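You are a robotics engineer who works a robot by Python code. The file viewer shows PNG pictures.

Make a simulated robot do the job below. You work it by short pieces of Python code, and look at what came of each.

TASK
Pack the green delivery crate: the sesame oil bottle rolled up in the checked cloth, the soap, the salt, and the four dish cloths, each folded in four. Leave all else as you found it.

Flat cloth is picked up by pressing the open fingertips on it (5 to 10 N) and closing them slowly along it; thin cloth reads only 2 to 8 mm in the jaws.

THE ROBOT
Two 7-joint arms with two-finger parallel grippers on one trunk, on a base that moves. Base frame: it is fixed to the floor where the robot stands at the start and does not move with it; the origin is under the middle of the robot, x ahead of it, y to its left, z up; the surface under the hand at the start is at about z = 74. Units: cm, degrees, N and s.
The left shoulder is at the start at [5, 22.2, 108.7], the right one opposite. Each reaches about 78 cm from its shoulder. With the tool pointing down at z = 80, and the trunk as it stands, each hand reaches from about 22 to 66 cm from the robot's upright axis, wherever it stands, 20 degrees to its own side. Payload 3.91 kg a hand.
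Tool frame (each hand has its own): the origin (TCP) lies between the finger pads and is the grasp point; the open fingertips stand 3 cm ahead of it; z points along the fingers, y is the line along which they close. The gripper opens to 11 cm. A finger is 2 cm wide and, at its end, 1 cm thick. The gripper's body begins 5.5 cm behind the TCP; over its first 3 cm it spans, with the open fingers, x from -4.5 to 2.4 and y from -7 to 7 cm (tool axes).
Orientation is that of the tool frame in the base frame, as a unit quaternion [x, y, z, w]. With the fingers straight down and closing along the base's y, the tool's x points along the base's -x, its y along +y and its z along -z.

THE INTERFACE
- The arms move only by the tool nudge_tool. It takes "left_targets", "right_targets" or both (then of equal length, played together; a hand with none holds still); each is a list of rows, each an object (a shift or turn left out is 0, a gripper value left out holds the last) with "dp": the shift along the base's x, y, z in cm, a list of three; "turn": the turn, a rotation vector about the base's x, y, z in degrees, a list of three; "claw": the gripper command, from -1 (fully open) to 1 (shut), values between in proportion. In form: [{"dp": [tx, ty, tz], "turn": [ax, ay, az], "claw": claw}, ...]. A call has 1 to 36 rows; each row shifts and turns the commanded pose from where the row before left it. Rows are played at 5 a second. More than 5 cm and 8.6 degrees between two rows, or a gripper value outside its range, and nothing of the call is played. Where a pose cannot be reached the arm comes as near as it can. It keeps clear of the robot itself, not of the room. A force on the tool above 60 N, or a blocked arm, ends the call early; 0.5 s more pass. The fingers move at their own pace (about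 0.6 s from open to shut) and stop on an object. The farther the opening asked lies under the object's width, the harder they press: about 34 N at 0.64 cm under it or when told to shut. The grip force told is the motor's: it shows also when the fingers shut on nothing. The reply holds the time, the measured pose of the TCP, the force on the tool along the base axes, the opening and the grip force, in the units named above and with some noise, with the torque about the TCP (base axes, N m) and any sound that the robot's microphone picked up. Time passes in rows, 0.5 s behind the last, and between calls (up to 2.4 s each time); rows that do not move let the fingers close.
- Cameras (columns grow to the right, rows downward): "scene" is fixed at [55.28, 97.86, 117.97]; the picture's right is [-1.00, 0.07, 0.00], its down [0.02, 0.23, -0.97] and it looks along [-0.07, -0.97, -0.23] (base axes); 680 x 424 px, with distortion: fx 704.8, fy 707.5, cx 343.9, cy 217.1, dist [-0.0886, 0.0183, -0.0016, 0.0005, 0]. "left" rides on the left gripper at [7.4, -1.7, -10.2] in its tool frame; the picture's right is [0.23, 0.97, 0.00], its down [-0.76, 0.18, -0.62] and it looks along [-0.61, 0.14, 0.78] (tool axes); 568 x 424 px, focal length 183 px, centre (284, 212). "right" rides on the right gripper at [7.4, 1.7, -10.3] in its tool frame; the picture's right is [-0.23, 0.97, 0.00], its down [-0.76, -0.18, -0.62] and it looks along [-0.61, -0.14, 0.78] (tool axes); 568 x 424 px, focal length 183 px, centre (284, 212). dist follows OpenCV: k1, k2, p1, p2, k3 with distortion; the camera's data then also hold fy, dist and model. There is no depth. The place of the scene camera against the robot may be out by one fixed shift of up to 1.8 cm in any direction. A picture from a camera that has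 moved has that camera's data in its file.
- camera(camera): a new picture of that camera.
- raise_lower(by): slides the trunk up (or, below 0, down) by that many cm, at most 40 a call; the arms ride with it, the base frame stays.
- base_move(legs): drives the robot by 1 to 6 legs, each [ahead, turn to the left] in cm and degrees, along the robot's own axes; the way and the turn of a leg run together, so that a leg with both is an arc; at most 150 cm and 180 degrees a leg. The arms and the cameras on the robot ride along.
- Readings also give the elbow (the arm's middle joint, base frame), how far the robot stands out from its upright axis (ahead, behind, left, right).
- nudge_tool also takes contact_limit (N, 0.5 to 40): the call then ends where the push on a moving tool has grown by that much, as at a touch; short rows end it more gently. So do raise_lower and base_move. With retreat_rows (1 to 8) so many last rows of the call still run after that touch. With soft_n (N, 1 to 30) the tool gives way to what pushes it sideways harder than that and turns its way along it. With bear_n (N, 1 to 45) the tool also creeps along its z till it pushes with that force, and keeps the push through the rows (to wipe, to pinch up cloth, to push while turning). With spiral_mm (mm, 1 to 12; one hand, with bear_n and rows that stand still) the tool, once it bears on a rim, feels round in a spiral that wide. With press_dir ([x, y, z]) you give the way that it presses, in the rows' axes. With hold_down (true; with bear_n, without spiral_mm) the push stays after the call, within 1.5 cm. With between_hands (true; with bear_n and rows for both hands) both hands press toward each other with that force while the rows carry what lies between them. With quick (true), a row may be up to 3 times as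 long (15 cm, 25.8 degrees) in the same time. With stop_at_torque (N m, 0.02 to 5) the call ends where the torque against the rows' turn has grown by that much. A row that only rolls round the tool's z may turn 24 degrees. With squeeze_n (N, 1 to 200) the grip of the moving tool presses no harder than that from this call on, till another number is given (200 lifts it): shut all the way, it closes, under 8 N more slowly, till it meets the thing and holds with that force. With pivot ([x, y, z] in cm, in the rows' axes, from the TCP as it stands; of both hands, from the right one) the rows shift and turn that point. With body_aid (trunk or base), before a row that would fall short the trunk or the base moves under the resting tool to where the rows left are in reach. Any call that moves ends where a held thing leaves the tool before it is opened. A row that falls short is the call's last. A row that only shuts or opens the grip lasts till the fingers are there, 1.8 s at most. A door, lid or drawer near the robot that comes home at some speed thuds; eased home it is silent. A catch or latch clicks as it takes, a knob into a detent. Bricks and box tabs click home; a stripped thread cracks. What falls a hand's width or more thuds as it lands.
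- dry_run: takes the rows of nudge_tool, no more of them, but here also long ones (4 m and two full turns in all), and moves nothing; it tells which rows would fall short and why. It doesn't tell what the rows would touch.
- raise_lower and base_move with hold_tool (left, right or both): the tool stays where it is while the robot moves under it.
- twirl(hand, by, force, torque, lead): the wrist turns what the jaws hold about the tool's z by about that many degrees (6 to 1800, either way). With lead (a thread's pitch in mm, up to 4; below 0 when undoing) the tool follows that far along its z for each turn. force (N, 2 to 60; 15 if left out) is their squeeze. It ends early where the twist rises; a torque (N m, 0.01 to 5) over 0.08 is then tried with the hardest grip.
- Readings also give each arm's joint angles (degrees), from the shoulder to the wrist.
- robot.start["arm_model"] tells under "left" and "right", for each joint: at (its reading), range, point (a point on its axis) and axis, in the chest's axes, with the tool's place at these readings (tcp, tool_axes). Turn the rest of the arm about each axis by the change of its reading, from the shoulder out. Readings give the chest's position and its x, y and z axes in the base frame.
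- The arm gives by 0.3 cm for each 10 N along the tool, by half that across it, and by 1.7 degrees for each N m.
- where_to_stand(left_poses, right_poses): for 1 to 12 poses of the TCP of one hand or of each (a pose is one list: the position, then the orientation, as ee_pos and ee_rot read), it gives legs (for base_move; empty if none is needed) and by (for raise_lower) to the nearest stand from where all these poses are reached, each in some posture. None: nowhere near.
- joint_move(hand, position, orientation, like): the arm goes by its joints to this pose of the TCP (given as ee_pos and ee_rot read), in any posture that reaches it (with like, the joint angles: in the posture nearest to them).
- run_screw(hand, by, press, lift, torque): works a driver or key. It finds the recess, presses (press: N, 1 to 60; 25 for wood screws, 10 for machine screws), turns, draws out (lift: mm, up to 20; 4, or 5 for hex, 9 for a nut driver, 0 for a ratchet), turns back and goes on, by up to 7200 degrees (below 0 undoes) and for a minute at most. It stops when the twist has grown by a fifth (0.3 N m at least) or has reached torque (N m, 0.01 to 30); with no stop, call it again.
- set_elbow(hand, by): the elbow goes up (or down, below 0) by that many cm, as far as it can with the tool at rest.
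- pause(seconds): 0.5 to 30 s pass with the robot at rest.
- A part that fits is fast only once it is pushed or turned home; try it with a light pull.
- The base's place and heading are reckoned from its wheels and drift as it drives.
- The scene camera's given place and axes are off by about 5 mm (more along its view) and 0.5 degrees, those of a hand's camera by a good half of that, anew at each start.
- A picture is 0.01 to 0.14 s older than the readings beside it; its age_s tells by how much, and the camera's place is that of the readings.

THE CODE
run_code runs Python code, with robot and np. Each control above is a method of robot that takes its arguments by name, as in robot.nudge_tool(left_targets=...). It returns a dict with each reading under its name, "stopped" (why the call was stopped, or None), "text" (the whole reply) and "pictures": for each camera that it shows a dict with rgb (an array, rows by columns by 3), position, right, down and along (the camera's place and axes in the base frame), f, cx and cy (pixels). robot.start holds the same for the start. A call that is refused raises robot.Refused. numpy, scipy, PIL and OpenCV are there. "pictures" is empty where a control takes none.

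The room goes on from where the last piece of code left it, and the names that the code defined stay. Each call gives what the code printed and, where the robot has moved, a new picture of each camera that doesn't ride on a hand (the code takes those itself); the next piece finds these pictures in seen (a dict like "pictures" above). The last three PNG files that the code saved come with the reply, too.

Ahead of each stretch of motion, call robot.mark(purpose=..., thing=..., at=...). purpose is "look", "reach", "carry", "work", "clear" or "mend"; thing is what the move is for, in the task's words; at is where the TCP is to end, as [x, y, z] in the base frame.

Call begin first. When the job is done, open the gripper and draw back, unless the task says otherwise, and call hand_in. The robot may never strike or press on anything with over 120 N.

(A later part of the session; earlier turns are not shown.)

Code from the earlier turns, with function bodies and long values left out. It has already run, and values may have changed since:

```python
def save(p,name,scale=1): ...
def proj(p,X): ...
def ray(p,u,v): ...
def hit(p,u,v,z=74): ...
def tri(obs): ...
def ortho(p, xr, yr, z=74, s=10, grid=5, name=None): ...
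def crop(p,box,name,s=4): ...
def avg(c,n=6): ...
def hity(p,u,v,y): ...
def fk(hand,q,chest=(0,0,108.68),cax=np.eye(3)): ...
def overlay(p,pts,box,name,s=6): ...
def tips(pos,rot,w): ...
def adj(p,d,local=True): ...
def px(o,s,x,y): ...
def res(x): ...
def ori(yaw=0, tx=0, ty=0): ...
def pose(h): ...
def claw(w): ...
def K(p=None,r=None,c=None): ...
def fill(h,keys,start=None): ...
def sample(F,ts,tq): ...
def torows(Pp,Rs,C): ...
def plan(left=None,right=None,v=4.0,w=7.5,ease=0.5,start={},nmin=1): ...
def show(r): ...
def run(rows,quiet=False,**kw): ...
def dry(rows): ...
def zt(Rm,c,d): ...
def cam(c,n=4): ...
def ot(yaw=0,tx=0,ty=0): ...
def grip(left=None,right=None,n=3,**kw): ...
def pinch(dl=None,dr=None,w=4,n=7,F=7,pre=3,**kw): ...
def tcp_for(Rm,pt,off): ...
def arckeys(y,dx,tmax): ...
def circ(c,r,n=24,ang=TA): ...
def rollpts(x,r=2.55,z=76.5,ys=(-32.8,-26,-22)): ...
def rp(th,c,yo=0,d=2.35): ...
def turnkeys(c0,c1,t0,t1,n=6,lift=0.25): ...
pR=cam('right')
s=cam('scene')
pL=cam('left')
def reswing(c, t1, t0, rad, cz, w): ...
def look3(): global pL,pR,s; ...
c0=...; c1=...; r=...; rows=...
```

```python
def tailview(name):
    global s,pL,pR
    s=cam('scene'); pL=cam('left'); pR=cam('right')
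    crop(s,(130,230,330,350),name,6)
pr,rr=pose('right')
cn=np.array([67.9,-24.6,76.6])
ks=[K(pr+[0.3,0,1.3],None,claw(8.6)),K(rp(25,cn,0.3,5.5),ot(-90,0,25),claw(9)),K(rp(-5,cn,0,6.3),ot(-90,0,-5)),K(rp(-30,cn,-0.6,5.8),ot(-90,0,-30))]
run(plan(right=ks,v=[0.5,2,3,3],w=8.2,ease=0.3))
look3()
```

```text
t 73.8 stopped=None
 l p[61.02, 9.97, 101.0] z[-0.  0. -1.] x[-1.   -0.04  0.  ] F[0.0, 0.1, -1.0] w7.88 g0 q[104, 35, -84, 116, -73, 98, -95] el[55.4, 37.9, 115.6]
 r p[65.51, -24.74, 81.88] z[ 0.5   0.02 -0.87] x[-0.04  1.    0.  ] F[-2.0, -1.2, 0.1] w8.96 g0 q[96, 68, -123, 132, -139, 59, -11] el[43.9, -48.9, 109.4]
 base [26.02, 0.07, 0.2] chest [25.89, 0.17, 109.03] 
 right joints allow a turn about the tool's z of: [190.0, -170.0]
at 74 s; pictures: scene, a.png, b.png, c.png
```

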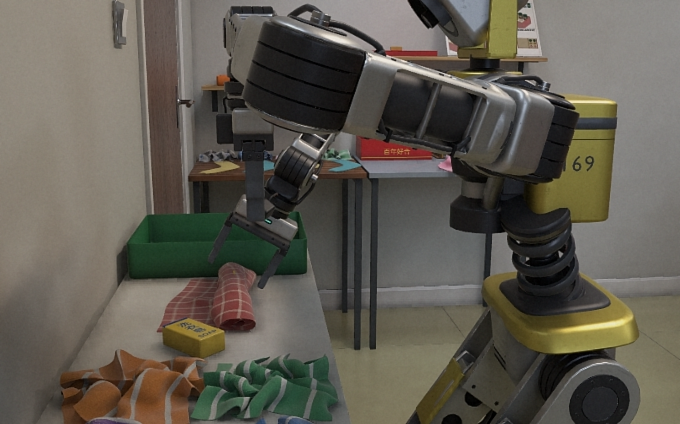

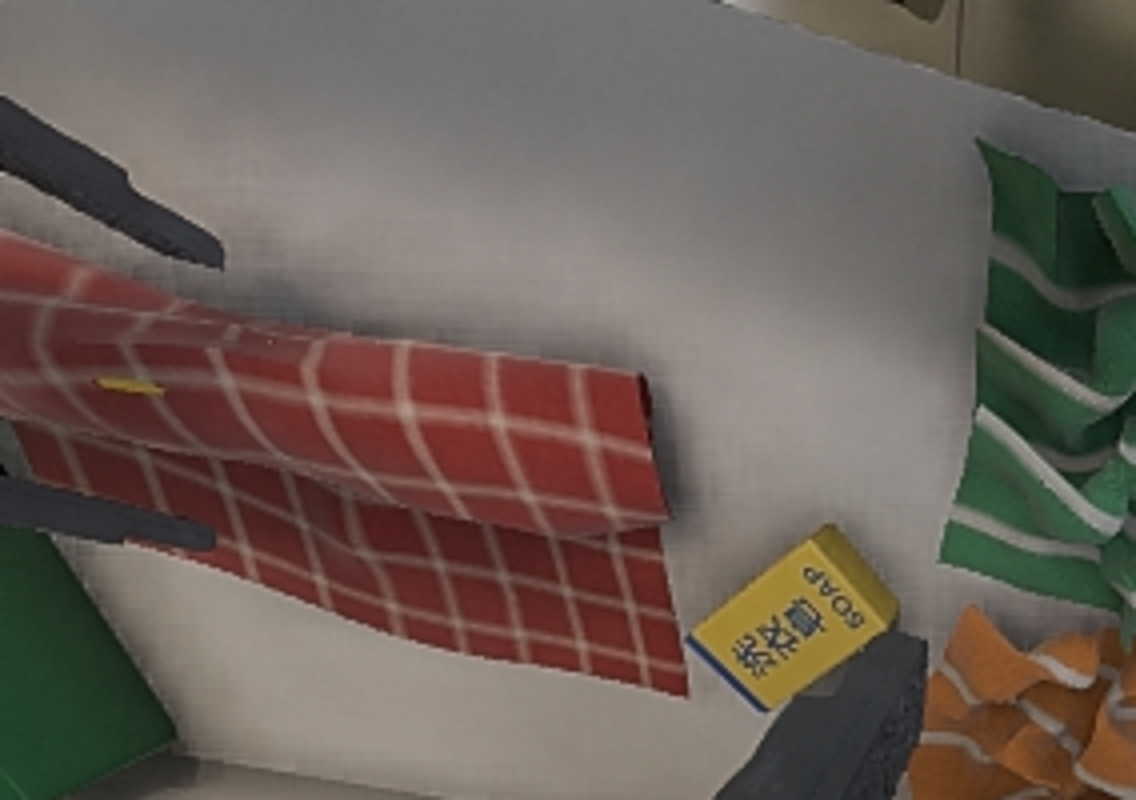

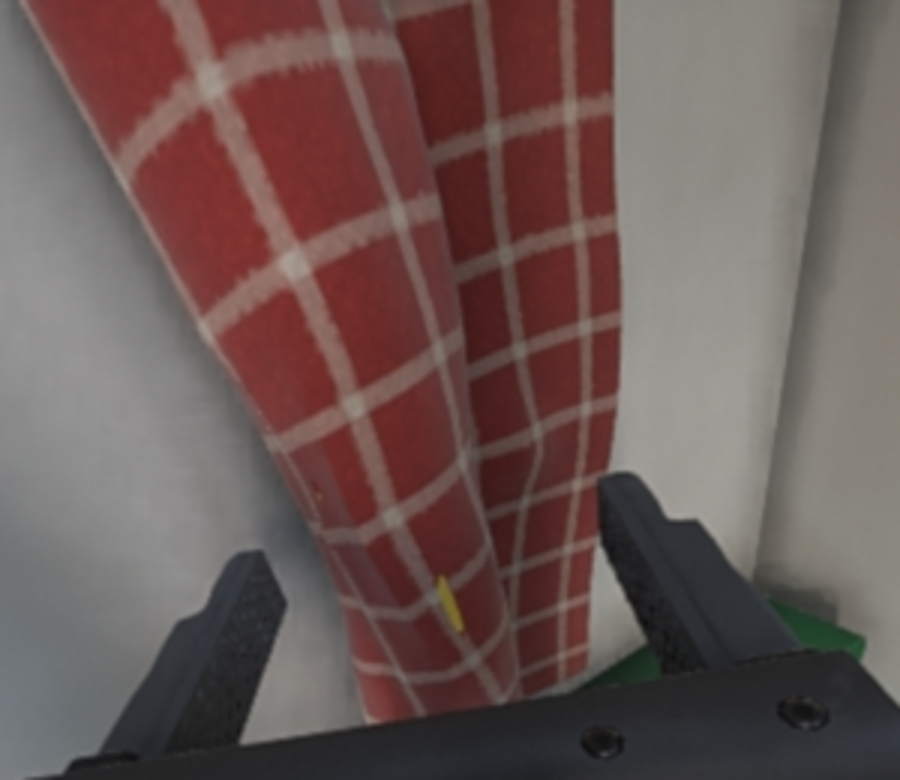

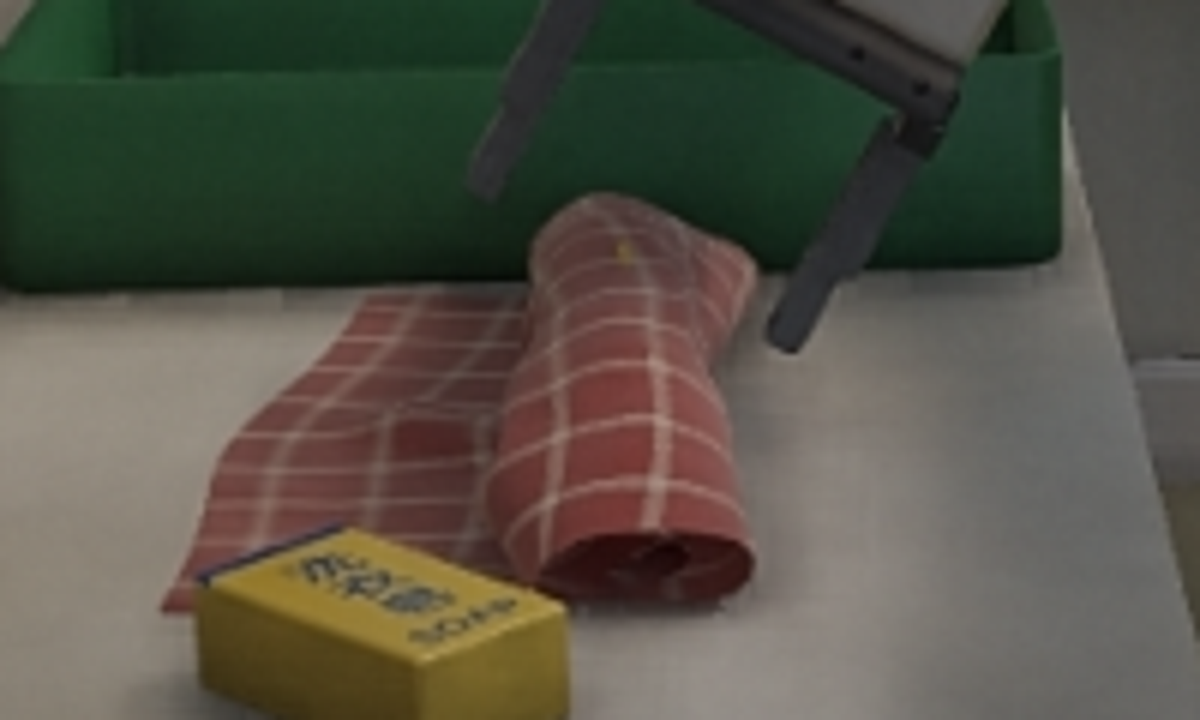

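```python
pts=rollpts(67.4,2.5,76.45,(-29,-25,-21.5))
overlay(s,pts,(170,240,290,340),'a.png',9)
overlay(pR,pts,(160,0,380,240),'b.png',4)
ortho(pR,(58,84),(-42,-8),z=74.1,s=24,name='c.png')
```

```text
at 74 s; pictures: a.png, b.png, c.png
```

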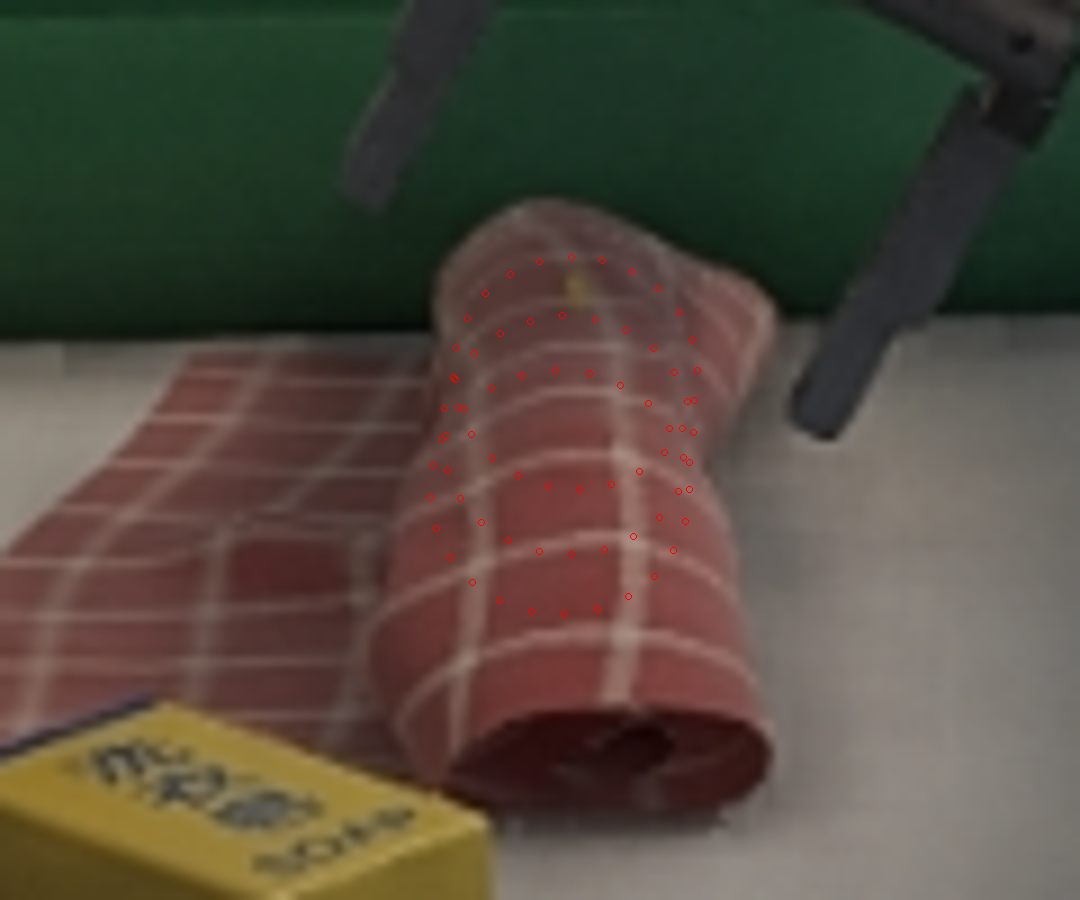

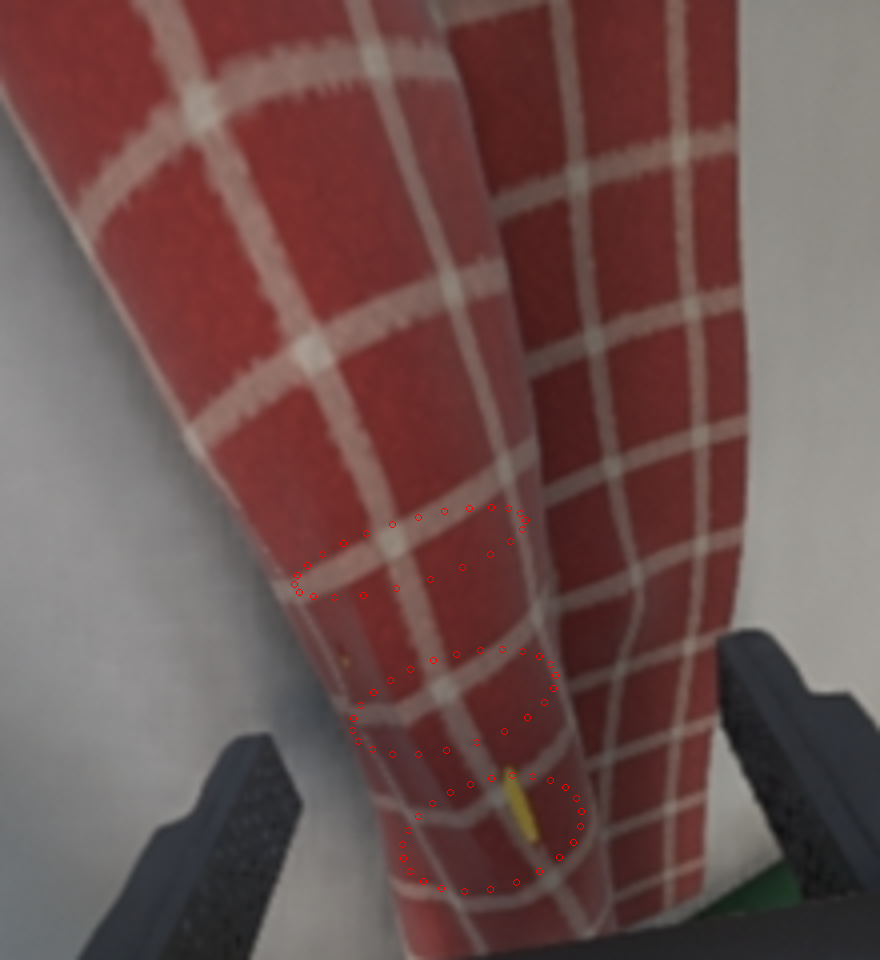

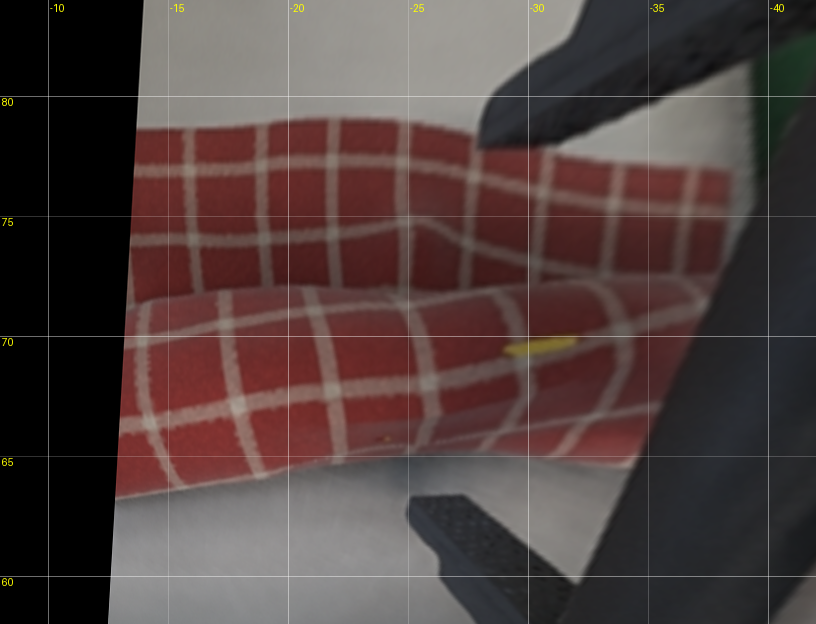

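```python
def presspath(cx,y,zc=76.45,r=2.5,p0=-30,p1=28,dz=-0.15):
    pts=[];Rr_=r+0.35
    for ph in np.radians(np.linspace(p0,0,4)):
        c=cx+Rr_*(ph-np.radians(p0)); pts.append((c+Rr_*np.sin(ph)-1.3,zc+Rr_*np.cos(ph)-0.35))
    c2=c+2.6
    for ph in np.radians(np.linspace(0,p1,4)):
        c=c2+Rr_*ph; pts.append((c+Rr_*np.sin(ph)+1.3,zc+Rr_*np.cos(ph)-0.35))
    return [np.array([x,y+0.04*(x-cx),z+3+dz]) for x,z in pts],c
pp,cend=presspath(67.4,-25.6); print(np.round(pp,2),cend)
o9=ot(-90)
robot.mark(purpose='work',thing='sesame oil bottle in the checked cloth',at=pp[-1].tolist())
r=run(plan(right=[K([65,-25.3,84.5],ot(-90,0,-15),claw(4)),K(pp[0]+[0,0,1.5],o9,claw(1.3)),K(pp[0],o9)],v=[2,2,0.7]))
r=run(plan(right=[K(p) for p in pp[1:]],v=1.0))
look3()
```

```text
[[ 64.68 -25.71  81.42]
 [ 65.62 -25.67  81.63]
 [ 66.6  -25.63  81.76]
 [ 67.59 -25.59  81.8 ]
 [ 72.79 -25.38  81.8 ]
 [ 73.72 -25.35  81.76]
 [ 74.63 -25.31  81.65]
 [ 75.52 -25.28  81.47]] 72.88502925354662
t 75.8 stopped=None
 l p[60.97, 9.98, 100.99] z[-0.  0. -1.] x[-1.   -0.04 -0.  ] F[0.3, 0.3, -1.0] w7.88 g0 q[105, 35, -84, 116, -73, 98, -95] el[55.4, 37.9, 115.5]
 r p[64.86, -25.62, 81.89] z[ 0.01  0.   -1.  ] x[-0.04  1.   -0.  ] F[1.7, -1.9, 11.9] w4.10 g0 q[103, 59, -122, 115, -93, 68, -37] el[47.8, -46.5, 111.6]
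 base [26.02, 0.06, 0.2] chest [25.84, 0.2, 108.88] 
 right joints allow a turn about the tool's z of: [210.0, -130.0]
t 79.1 stopped=None
 l p[61.02, 9.97, 101.02] z[-0.  0. -1.] x[-1.   -0.04  0.  ] F[0.5, -0.1, -0.5] w7.88 g0 q[104, 35, -84, 116, -73, 98, -95] el[55.4, 37.9, 115.6]
 r p[75.36, -25.37, 81.05] z[ 0. -0. -1.] x[-0.05  1.   -0.  ] F[0.7, -2.0, -0.6] w1.30 g0 q[97, 44, -118, 87, -83, 68, -52] el[53.8, -41.2, 110.8]
 base [26.02, 0.07, 0.2] chest [25.89, 0.18, 109.01] 
 right joints allow a turn about the tool's z of: [230.0, -120.0]
at 83 s; pictures: scene, a.png, b.png, c.png
```

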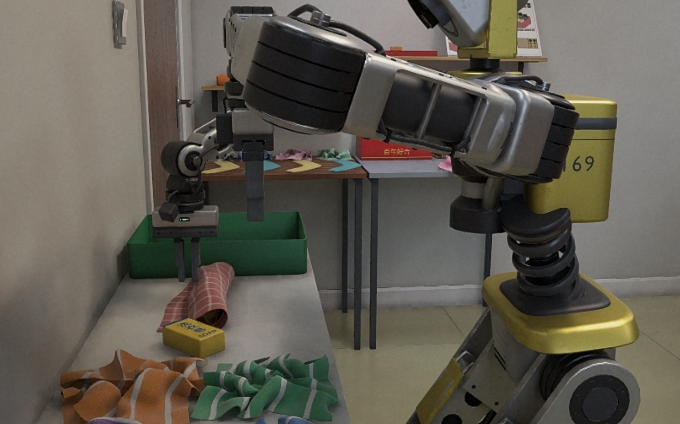

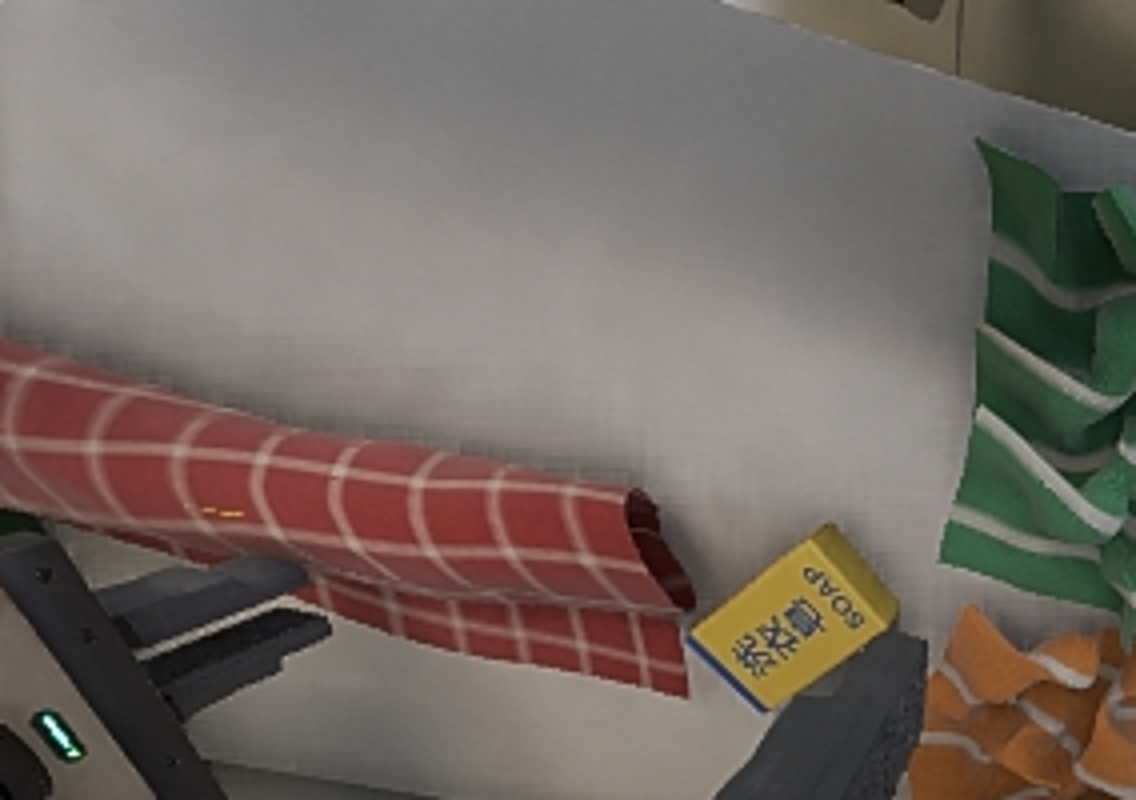

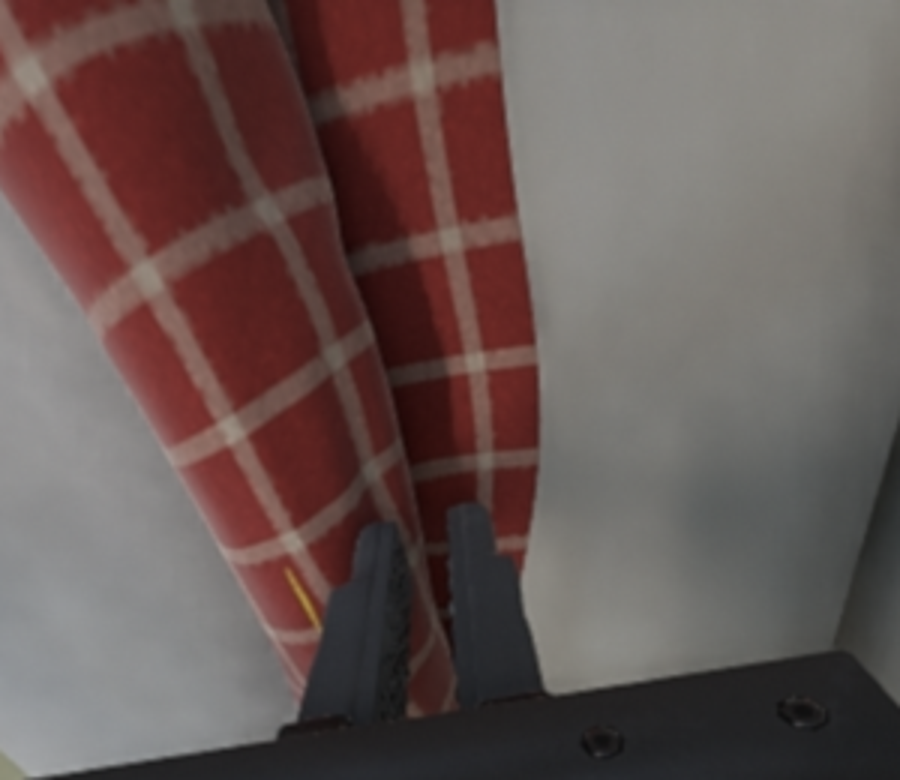

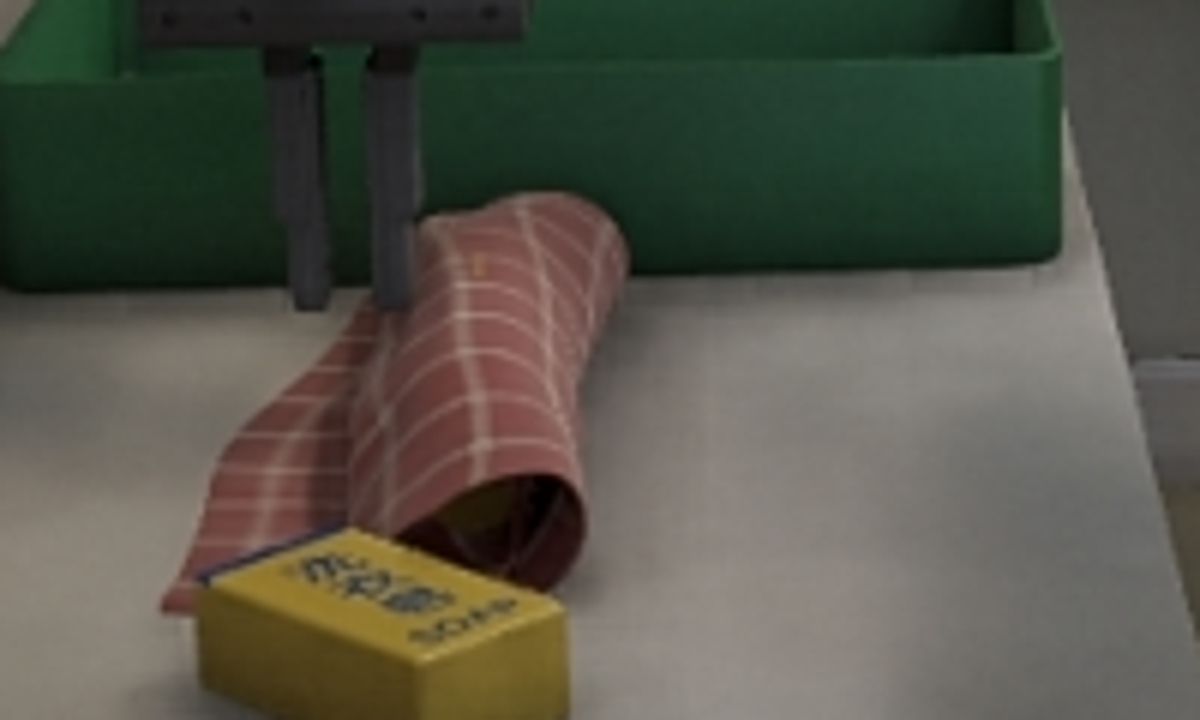

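```python
pts=rollpts(71.7,2.5,76.45,(-29,-25,-21.5))
overlay(s,pts,(150,240,270,340),'a.png',9)
overlay(pR,pts,(120,0,340,240),'b.png',4)
overlay(pL,pts,(0,60,200,200),'c.png',6)
```

```text
at 83 s; pictures: a.png, b.png, c.png
```

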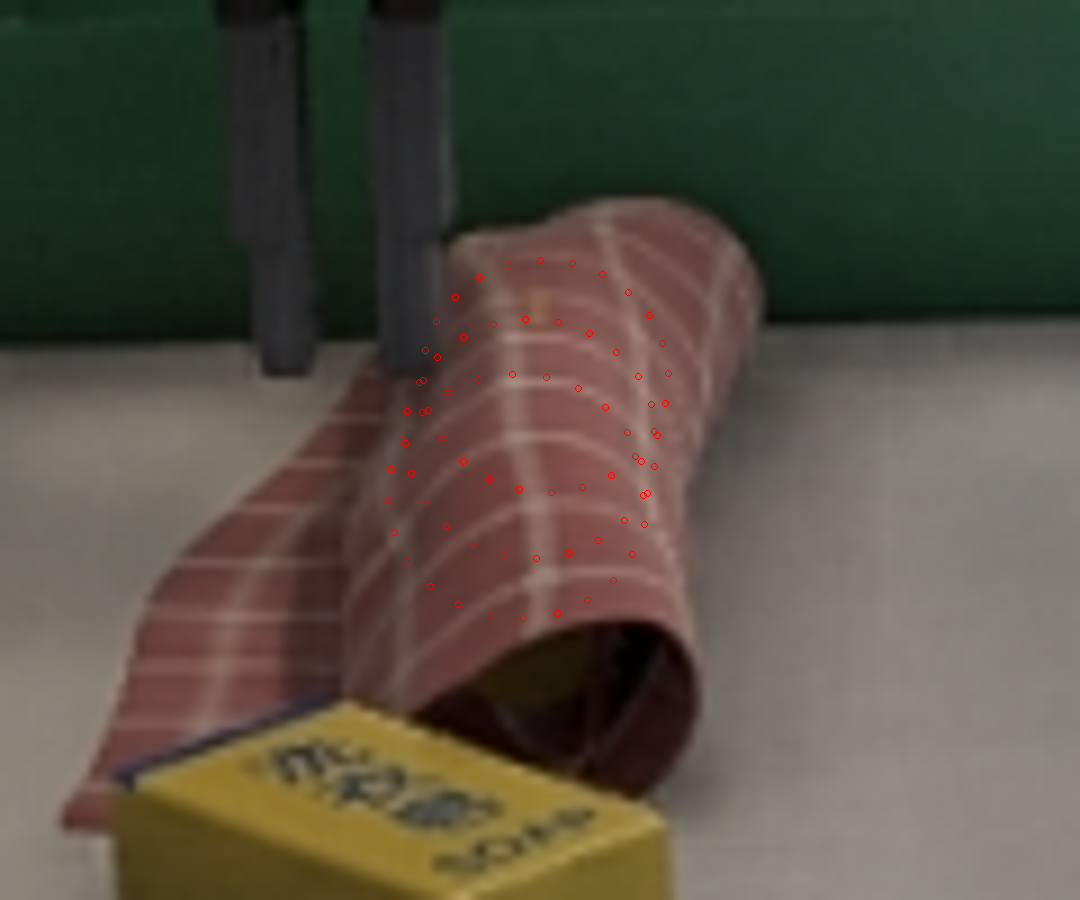

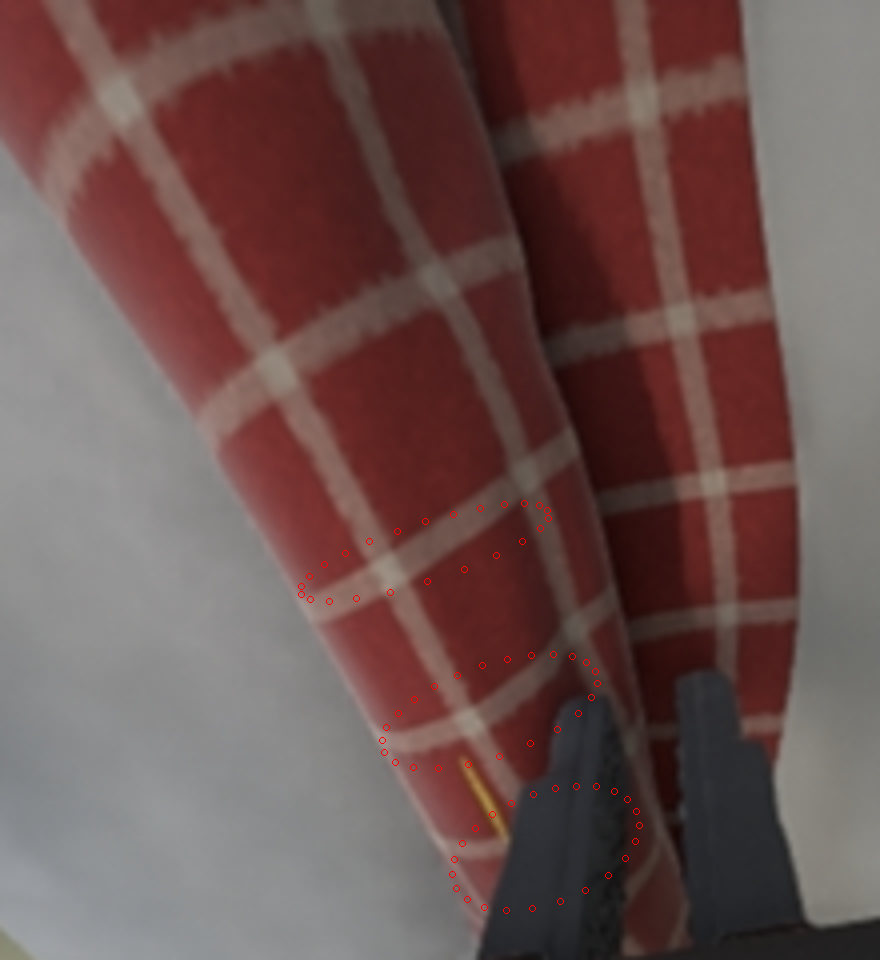

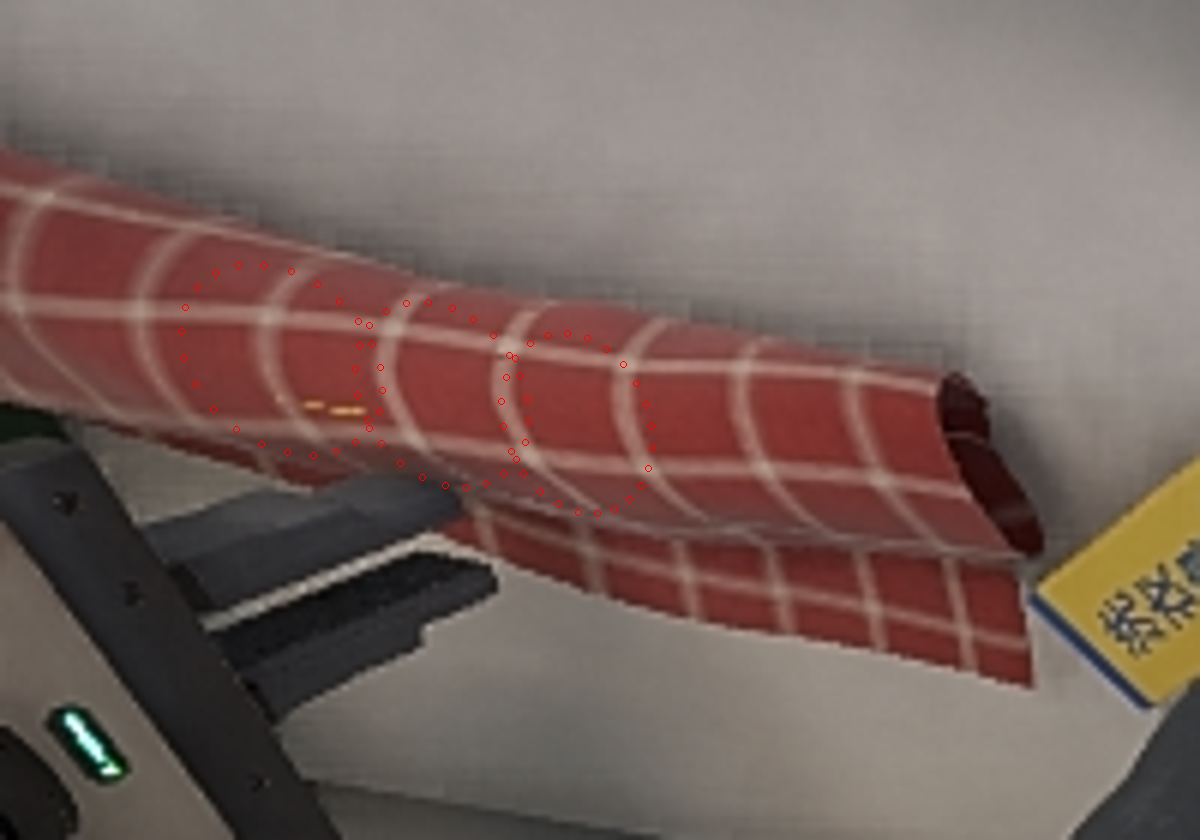

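```python
pp,cend=presspath(71.7,-25.6,p0=-38,p1=18,dz=-0.2); print(np.round(pp,2),cend)
pr,_=pose('right')
robot.mark(purpose='work',thing='sesame oil bottle in the checked cloth',at=pp[-1].tolist())
ks=[K(pr+[0.3,0,2.2],o9),K([72,-25.5,84.2]),K(pp[0]+[-0.5,0,1.8]),K(pp[0])]+[K(p) for p in pp[1:]]
r=run(plan(right=ks,v=[2,2.5,2.5,0.9]+[1.0]*7))
look3()
```

```text
[[ 68.65 -25.72  81.15]
 [ 69.81 -25.68  81.48]
 [ 71.04 -25.63  81.68]
 [ 72.29 -25.58  81.75]
 [ 77.49 -25.37  81.75]
 [ 78.09 -25.34  81.73]
 [ 78.68 -25.32  81.69]
 [ 79.27 -25.3   81.61]] 77.08554548618294
t 87.2 stopped=None
 l p[60.99, 9.99, 101.0] z[-0.  0. -1.] x[-1.   -0.04 -0.  ] F[0.7, -0.3, -0.5] w7.88 g0 q[104, 35, -84, 116, -73, 98, -95] el[55.4, 37.9, 115.6]
 r p[79.37, -25.16, 81.93] z[-0.  0. -1.] x[-0.04  1.    0.  ] F[-0.8, -0.2, 5.4] w1.30 g0 q[94, 38, -114, 74, -80, 71, -58] el[55.7, -38.8, 110.1]
 base [26.02, 0.07, 0.2] chest [25.86, 0.21, 108.97] 
 right joints allow a turn about the tool's z of: [230.0, -110.0]
at 87 s; pictures: scene, a.png, b.png, c.png
```

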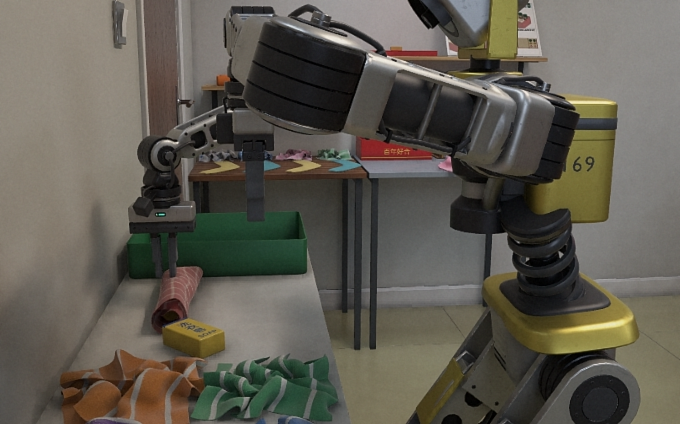

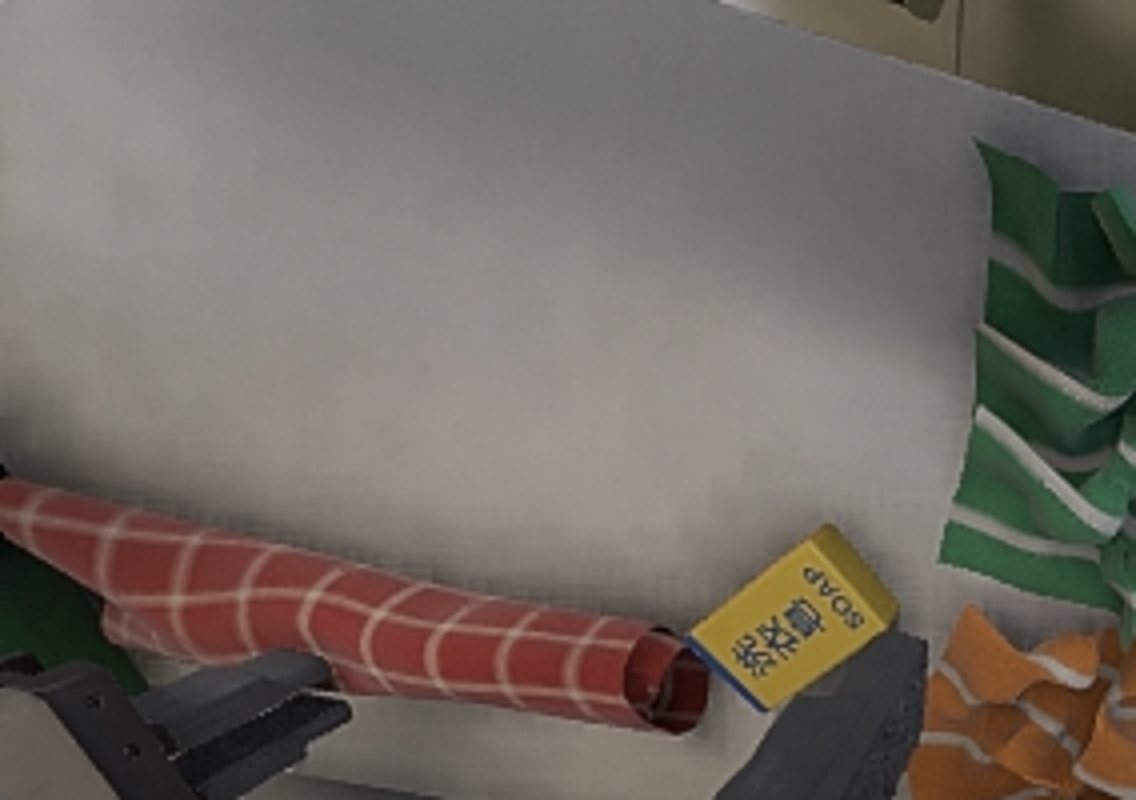

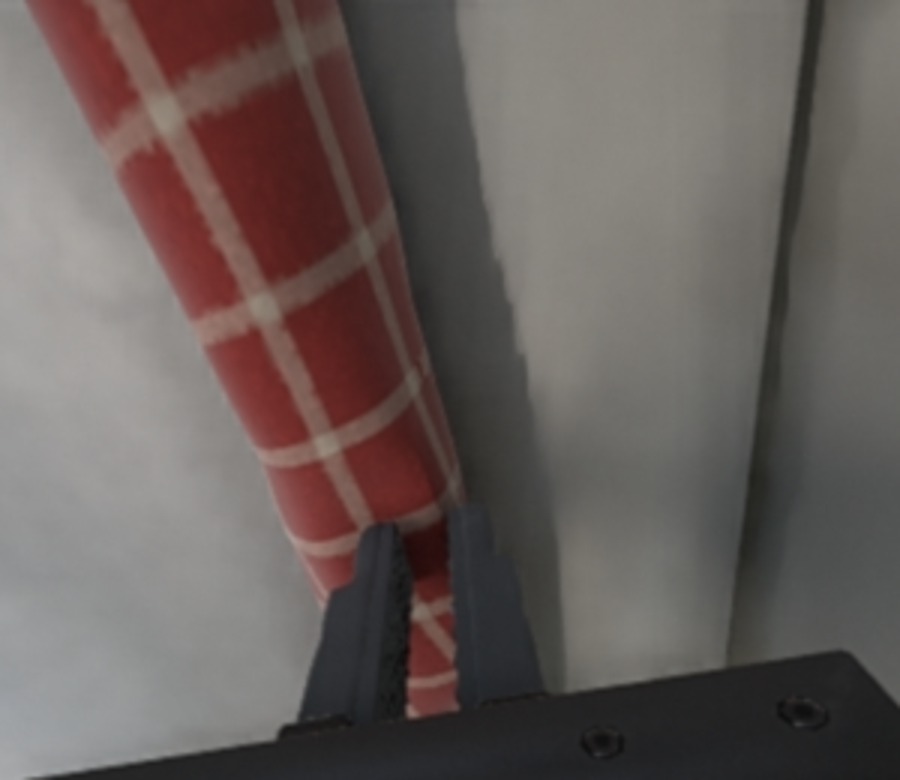

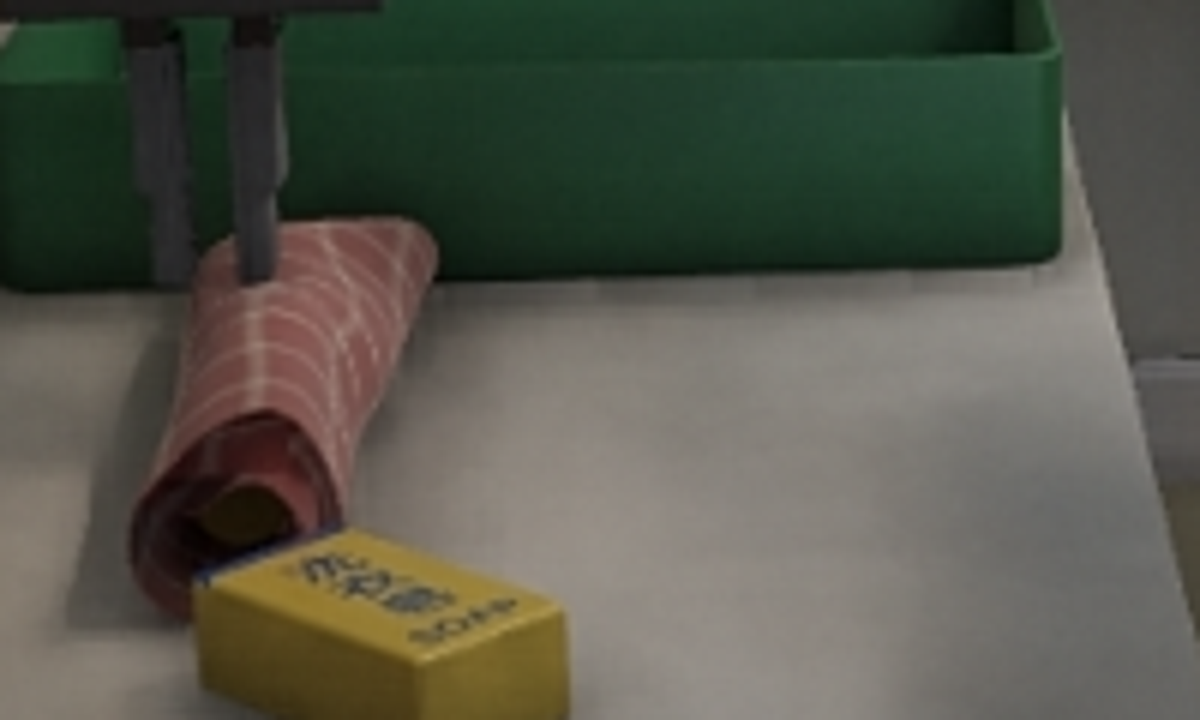

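```python
pr,_=pose('right')
cn=np.array([76.8,-24.4,76.5])
robot.mark(purpose='reach',thing='sesame oil bottle in the checked cloth',at=rp(-15,cn,0,2.0).tolist())
r=run(plan(right=[K(pr+[0.5,0,1.6],o9,claw(1.3)),K(rp(-15,cn,0,7.2),ot(-90,0,-15),claw(9.2))],v=[1,0.8],w=4,start={'right':(pr-[0,0,0.2],pose('right')[1])}),squeeze_n=200)
pR=cam('right'); s=cam('scene'); pL=cam('left')
pts=rollpts(76.8,2.5,76.45,(-29,-25,-21.5))+[np.array([76.3,-13.6,76.45])]
overlay(s,pts,(120,240,240,340),'a.png',9)
overlay(pR,pts,(160,0,380,240),'b.png',4)
overlay(pL,pts,(0,80,200,200),'c.png',6)
```

```text
t 89.7 stopped=None
 l p[61.02, 9.98, 100.99] z[-0.  0. -1.] x[-1.   -0.04  0.  ] F[0.5, -0.3, -0.7] w7.88 g0 q[105, 35, -84, 116, -73, 98, -95] el[55.4, 37.9, 115.6]
 r p[74.86, -24.52, 83.27] z[ 0.26  0.   -0.97] x[-0.04  1.   -0.01] F[-1.5, -0.4, 0.6] w9.14 g0 q[102, 51, -120, 103, -100, 59, -37] el[51.1, -43.8, 112.2]
 base [26.02, 0.07, 0.2] chest [25.9, 0.18, 108.91] 
 right joints allow a turn about the tool's z of: [210.0, -130.0]
at 90 s; pictures: scene, a.png, b.png, c.png
```

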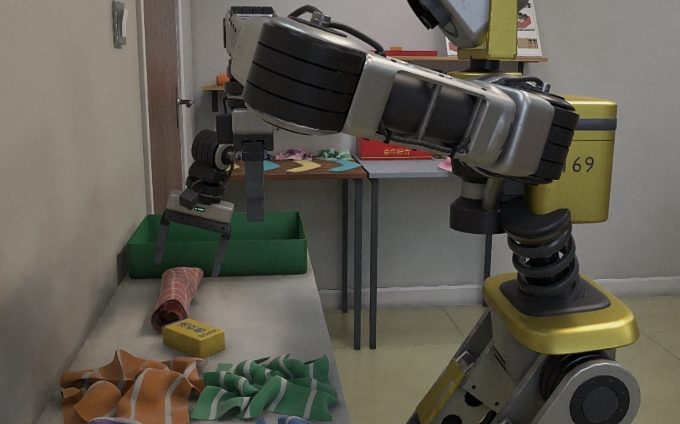

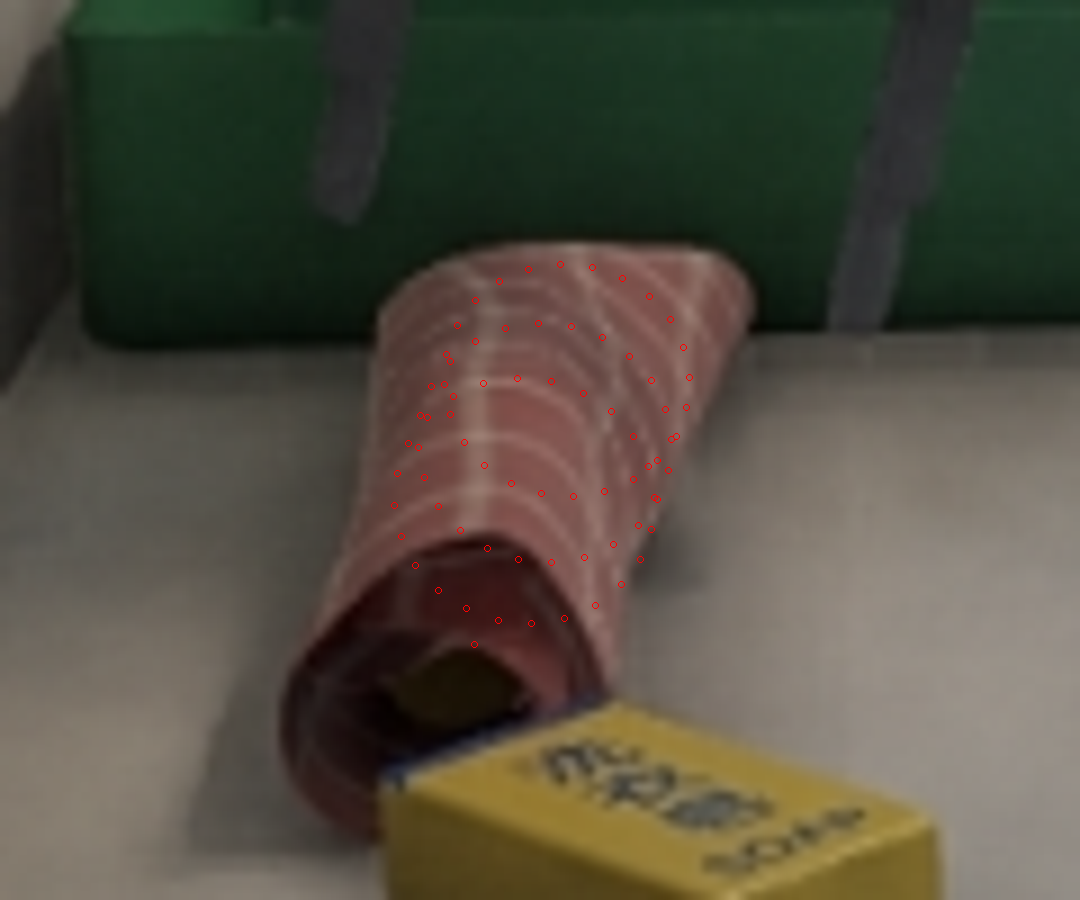

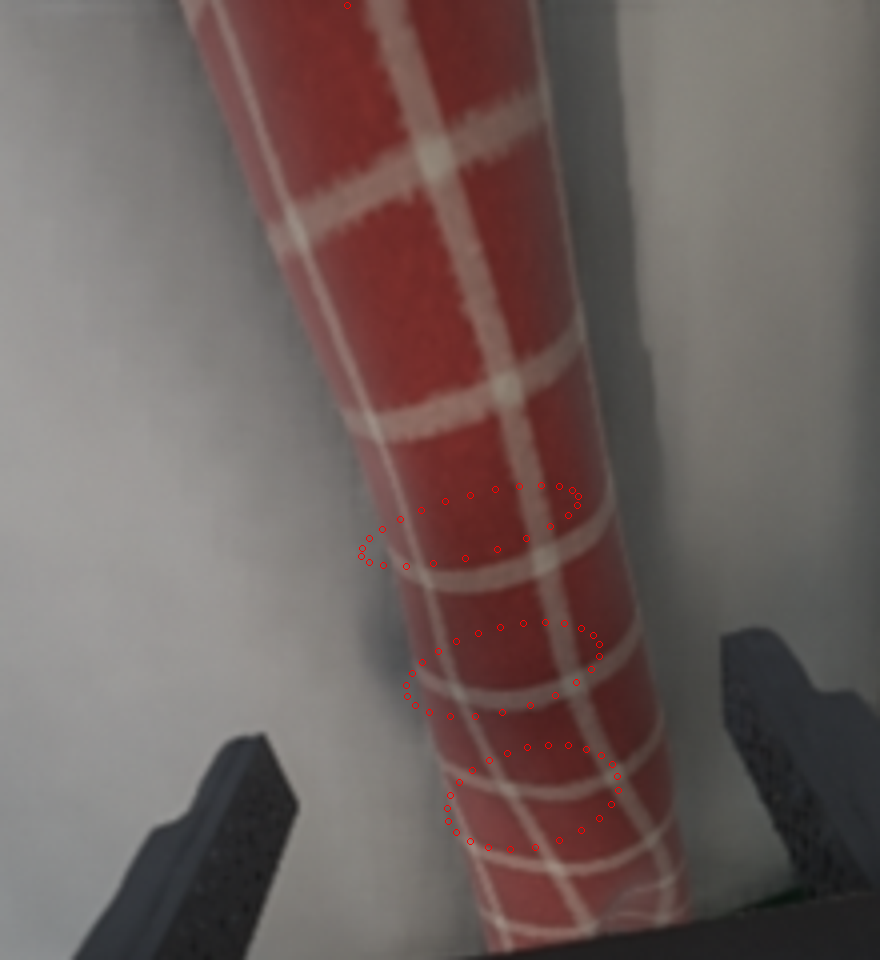

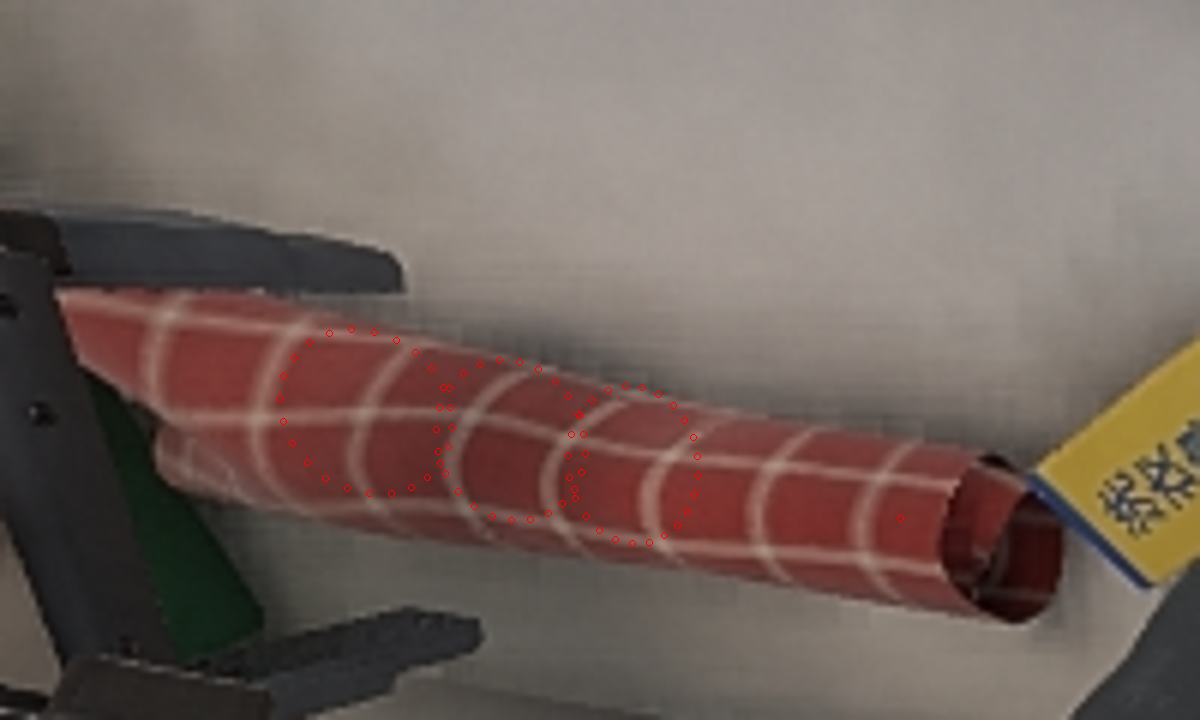

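```python
cn=np.array([77.4,-24.4,76.55])
r=run(plan(right=[K(rp(-15,cn,0,5),ot(-90,0,-15),claw(8.5)),K(rp(-15,cn,0,2.0))],v=[2,1.6]))
r=run({'right':[{'claw':claw(7)},{'claw':claw(5.6)},{'claw':1}]},squeeze_n=24)
pR=cam('right'); s=cam('scene')
crop(pR,(140,0,440,260),'b.png',3);crop(s,(100,230,300,350),'c.png',6)
```

```text
t 91.2 stopped=None
 l p[61.02, 9.96, 100.99] z[-0.  0. -1.] x[-1.   -0.04  0.  ] F[0.5, -0.2, -0.5] w7.88 g0 q[105, 35, -84, 116, -73, 98, -95] el[55.4, 37.9, 115.6]
 r p[76.79, -24.44, 78.49] z[ 0.26  0.01 -0.97] x[-0.04  1.    0.  ] F[-0.8, -1.6, -0.5] w8.46 g0 q[95, 46, -120, 95, -102, 53, -38] el[52.89, -42.2, 109.8]
 base [26.02, 0.07, 0.2] chest [25.9, 0.18, 108.91] 
 right joints allow a turn about the tool's z of: [210.0, -130.0]
t 92.7 stopped=None
 l p[61.02, 9.97, 100.99] z[-0.  0. -1.] x[-1.   -0.04  0.  ] F[0.6, -0.2, -0.4] w7.88 g0 q[105, 35, -84, 116, -73, 98, -95] el[55.4, 37.9, 115.6]
 r p[76.83, -24.44, 78.46] z[ 0.26  0.01 -0.97] x[-0.04  1.    0.  ] F[0.1, -0.4, -0.8] w4.93 g20 q[95, 46, -120, 94, -102, 53, -38] el[52.9, -42.2, 109.7]
 base [26.02, 0.07, 0.2] chest [25.9, 0.18, 108.91] 
 right joints allow a turn about the tool's z of: [210.0, -130.0]
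at 93 s; pictures: scene, b.png, c.png
```

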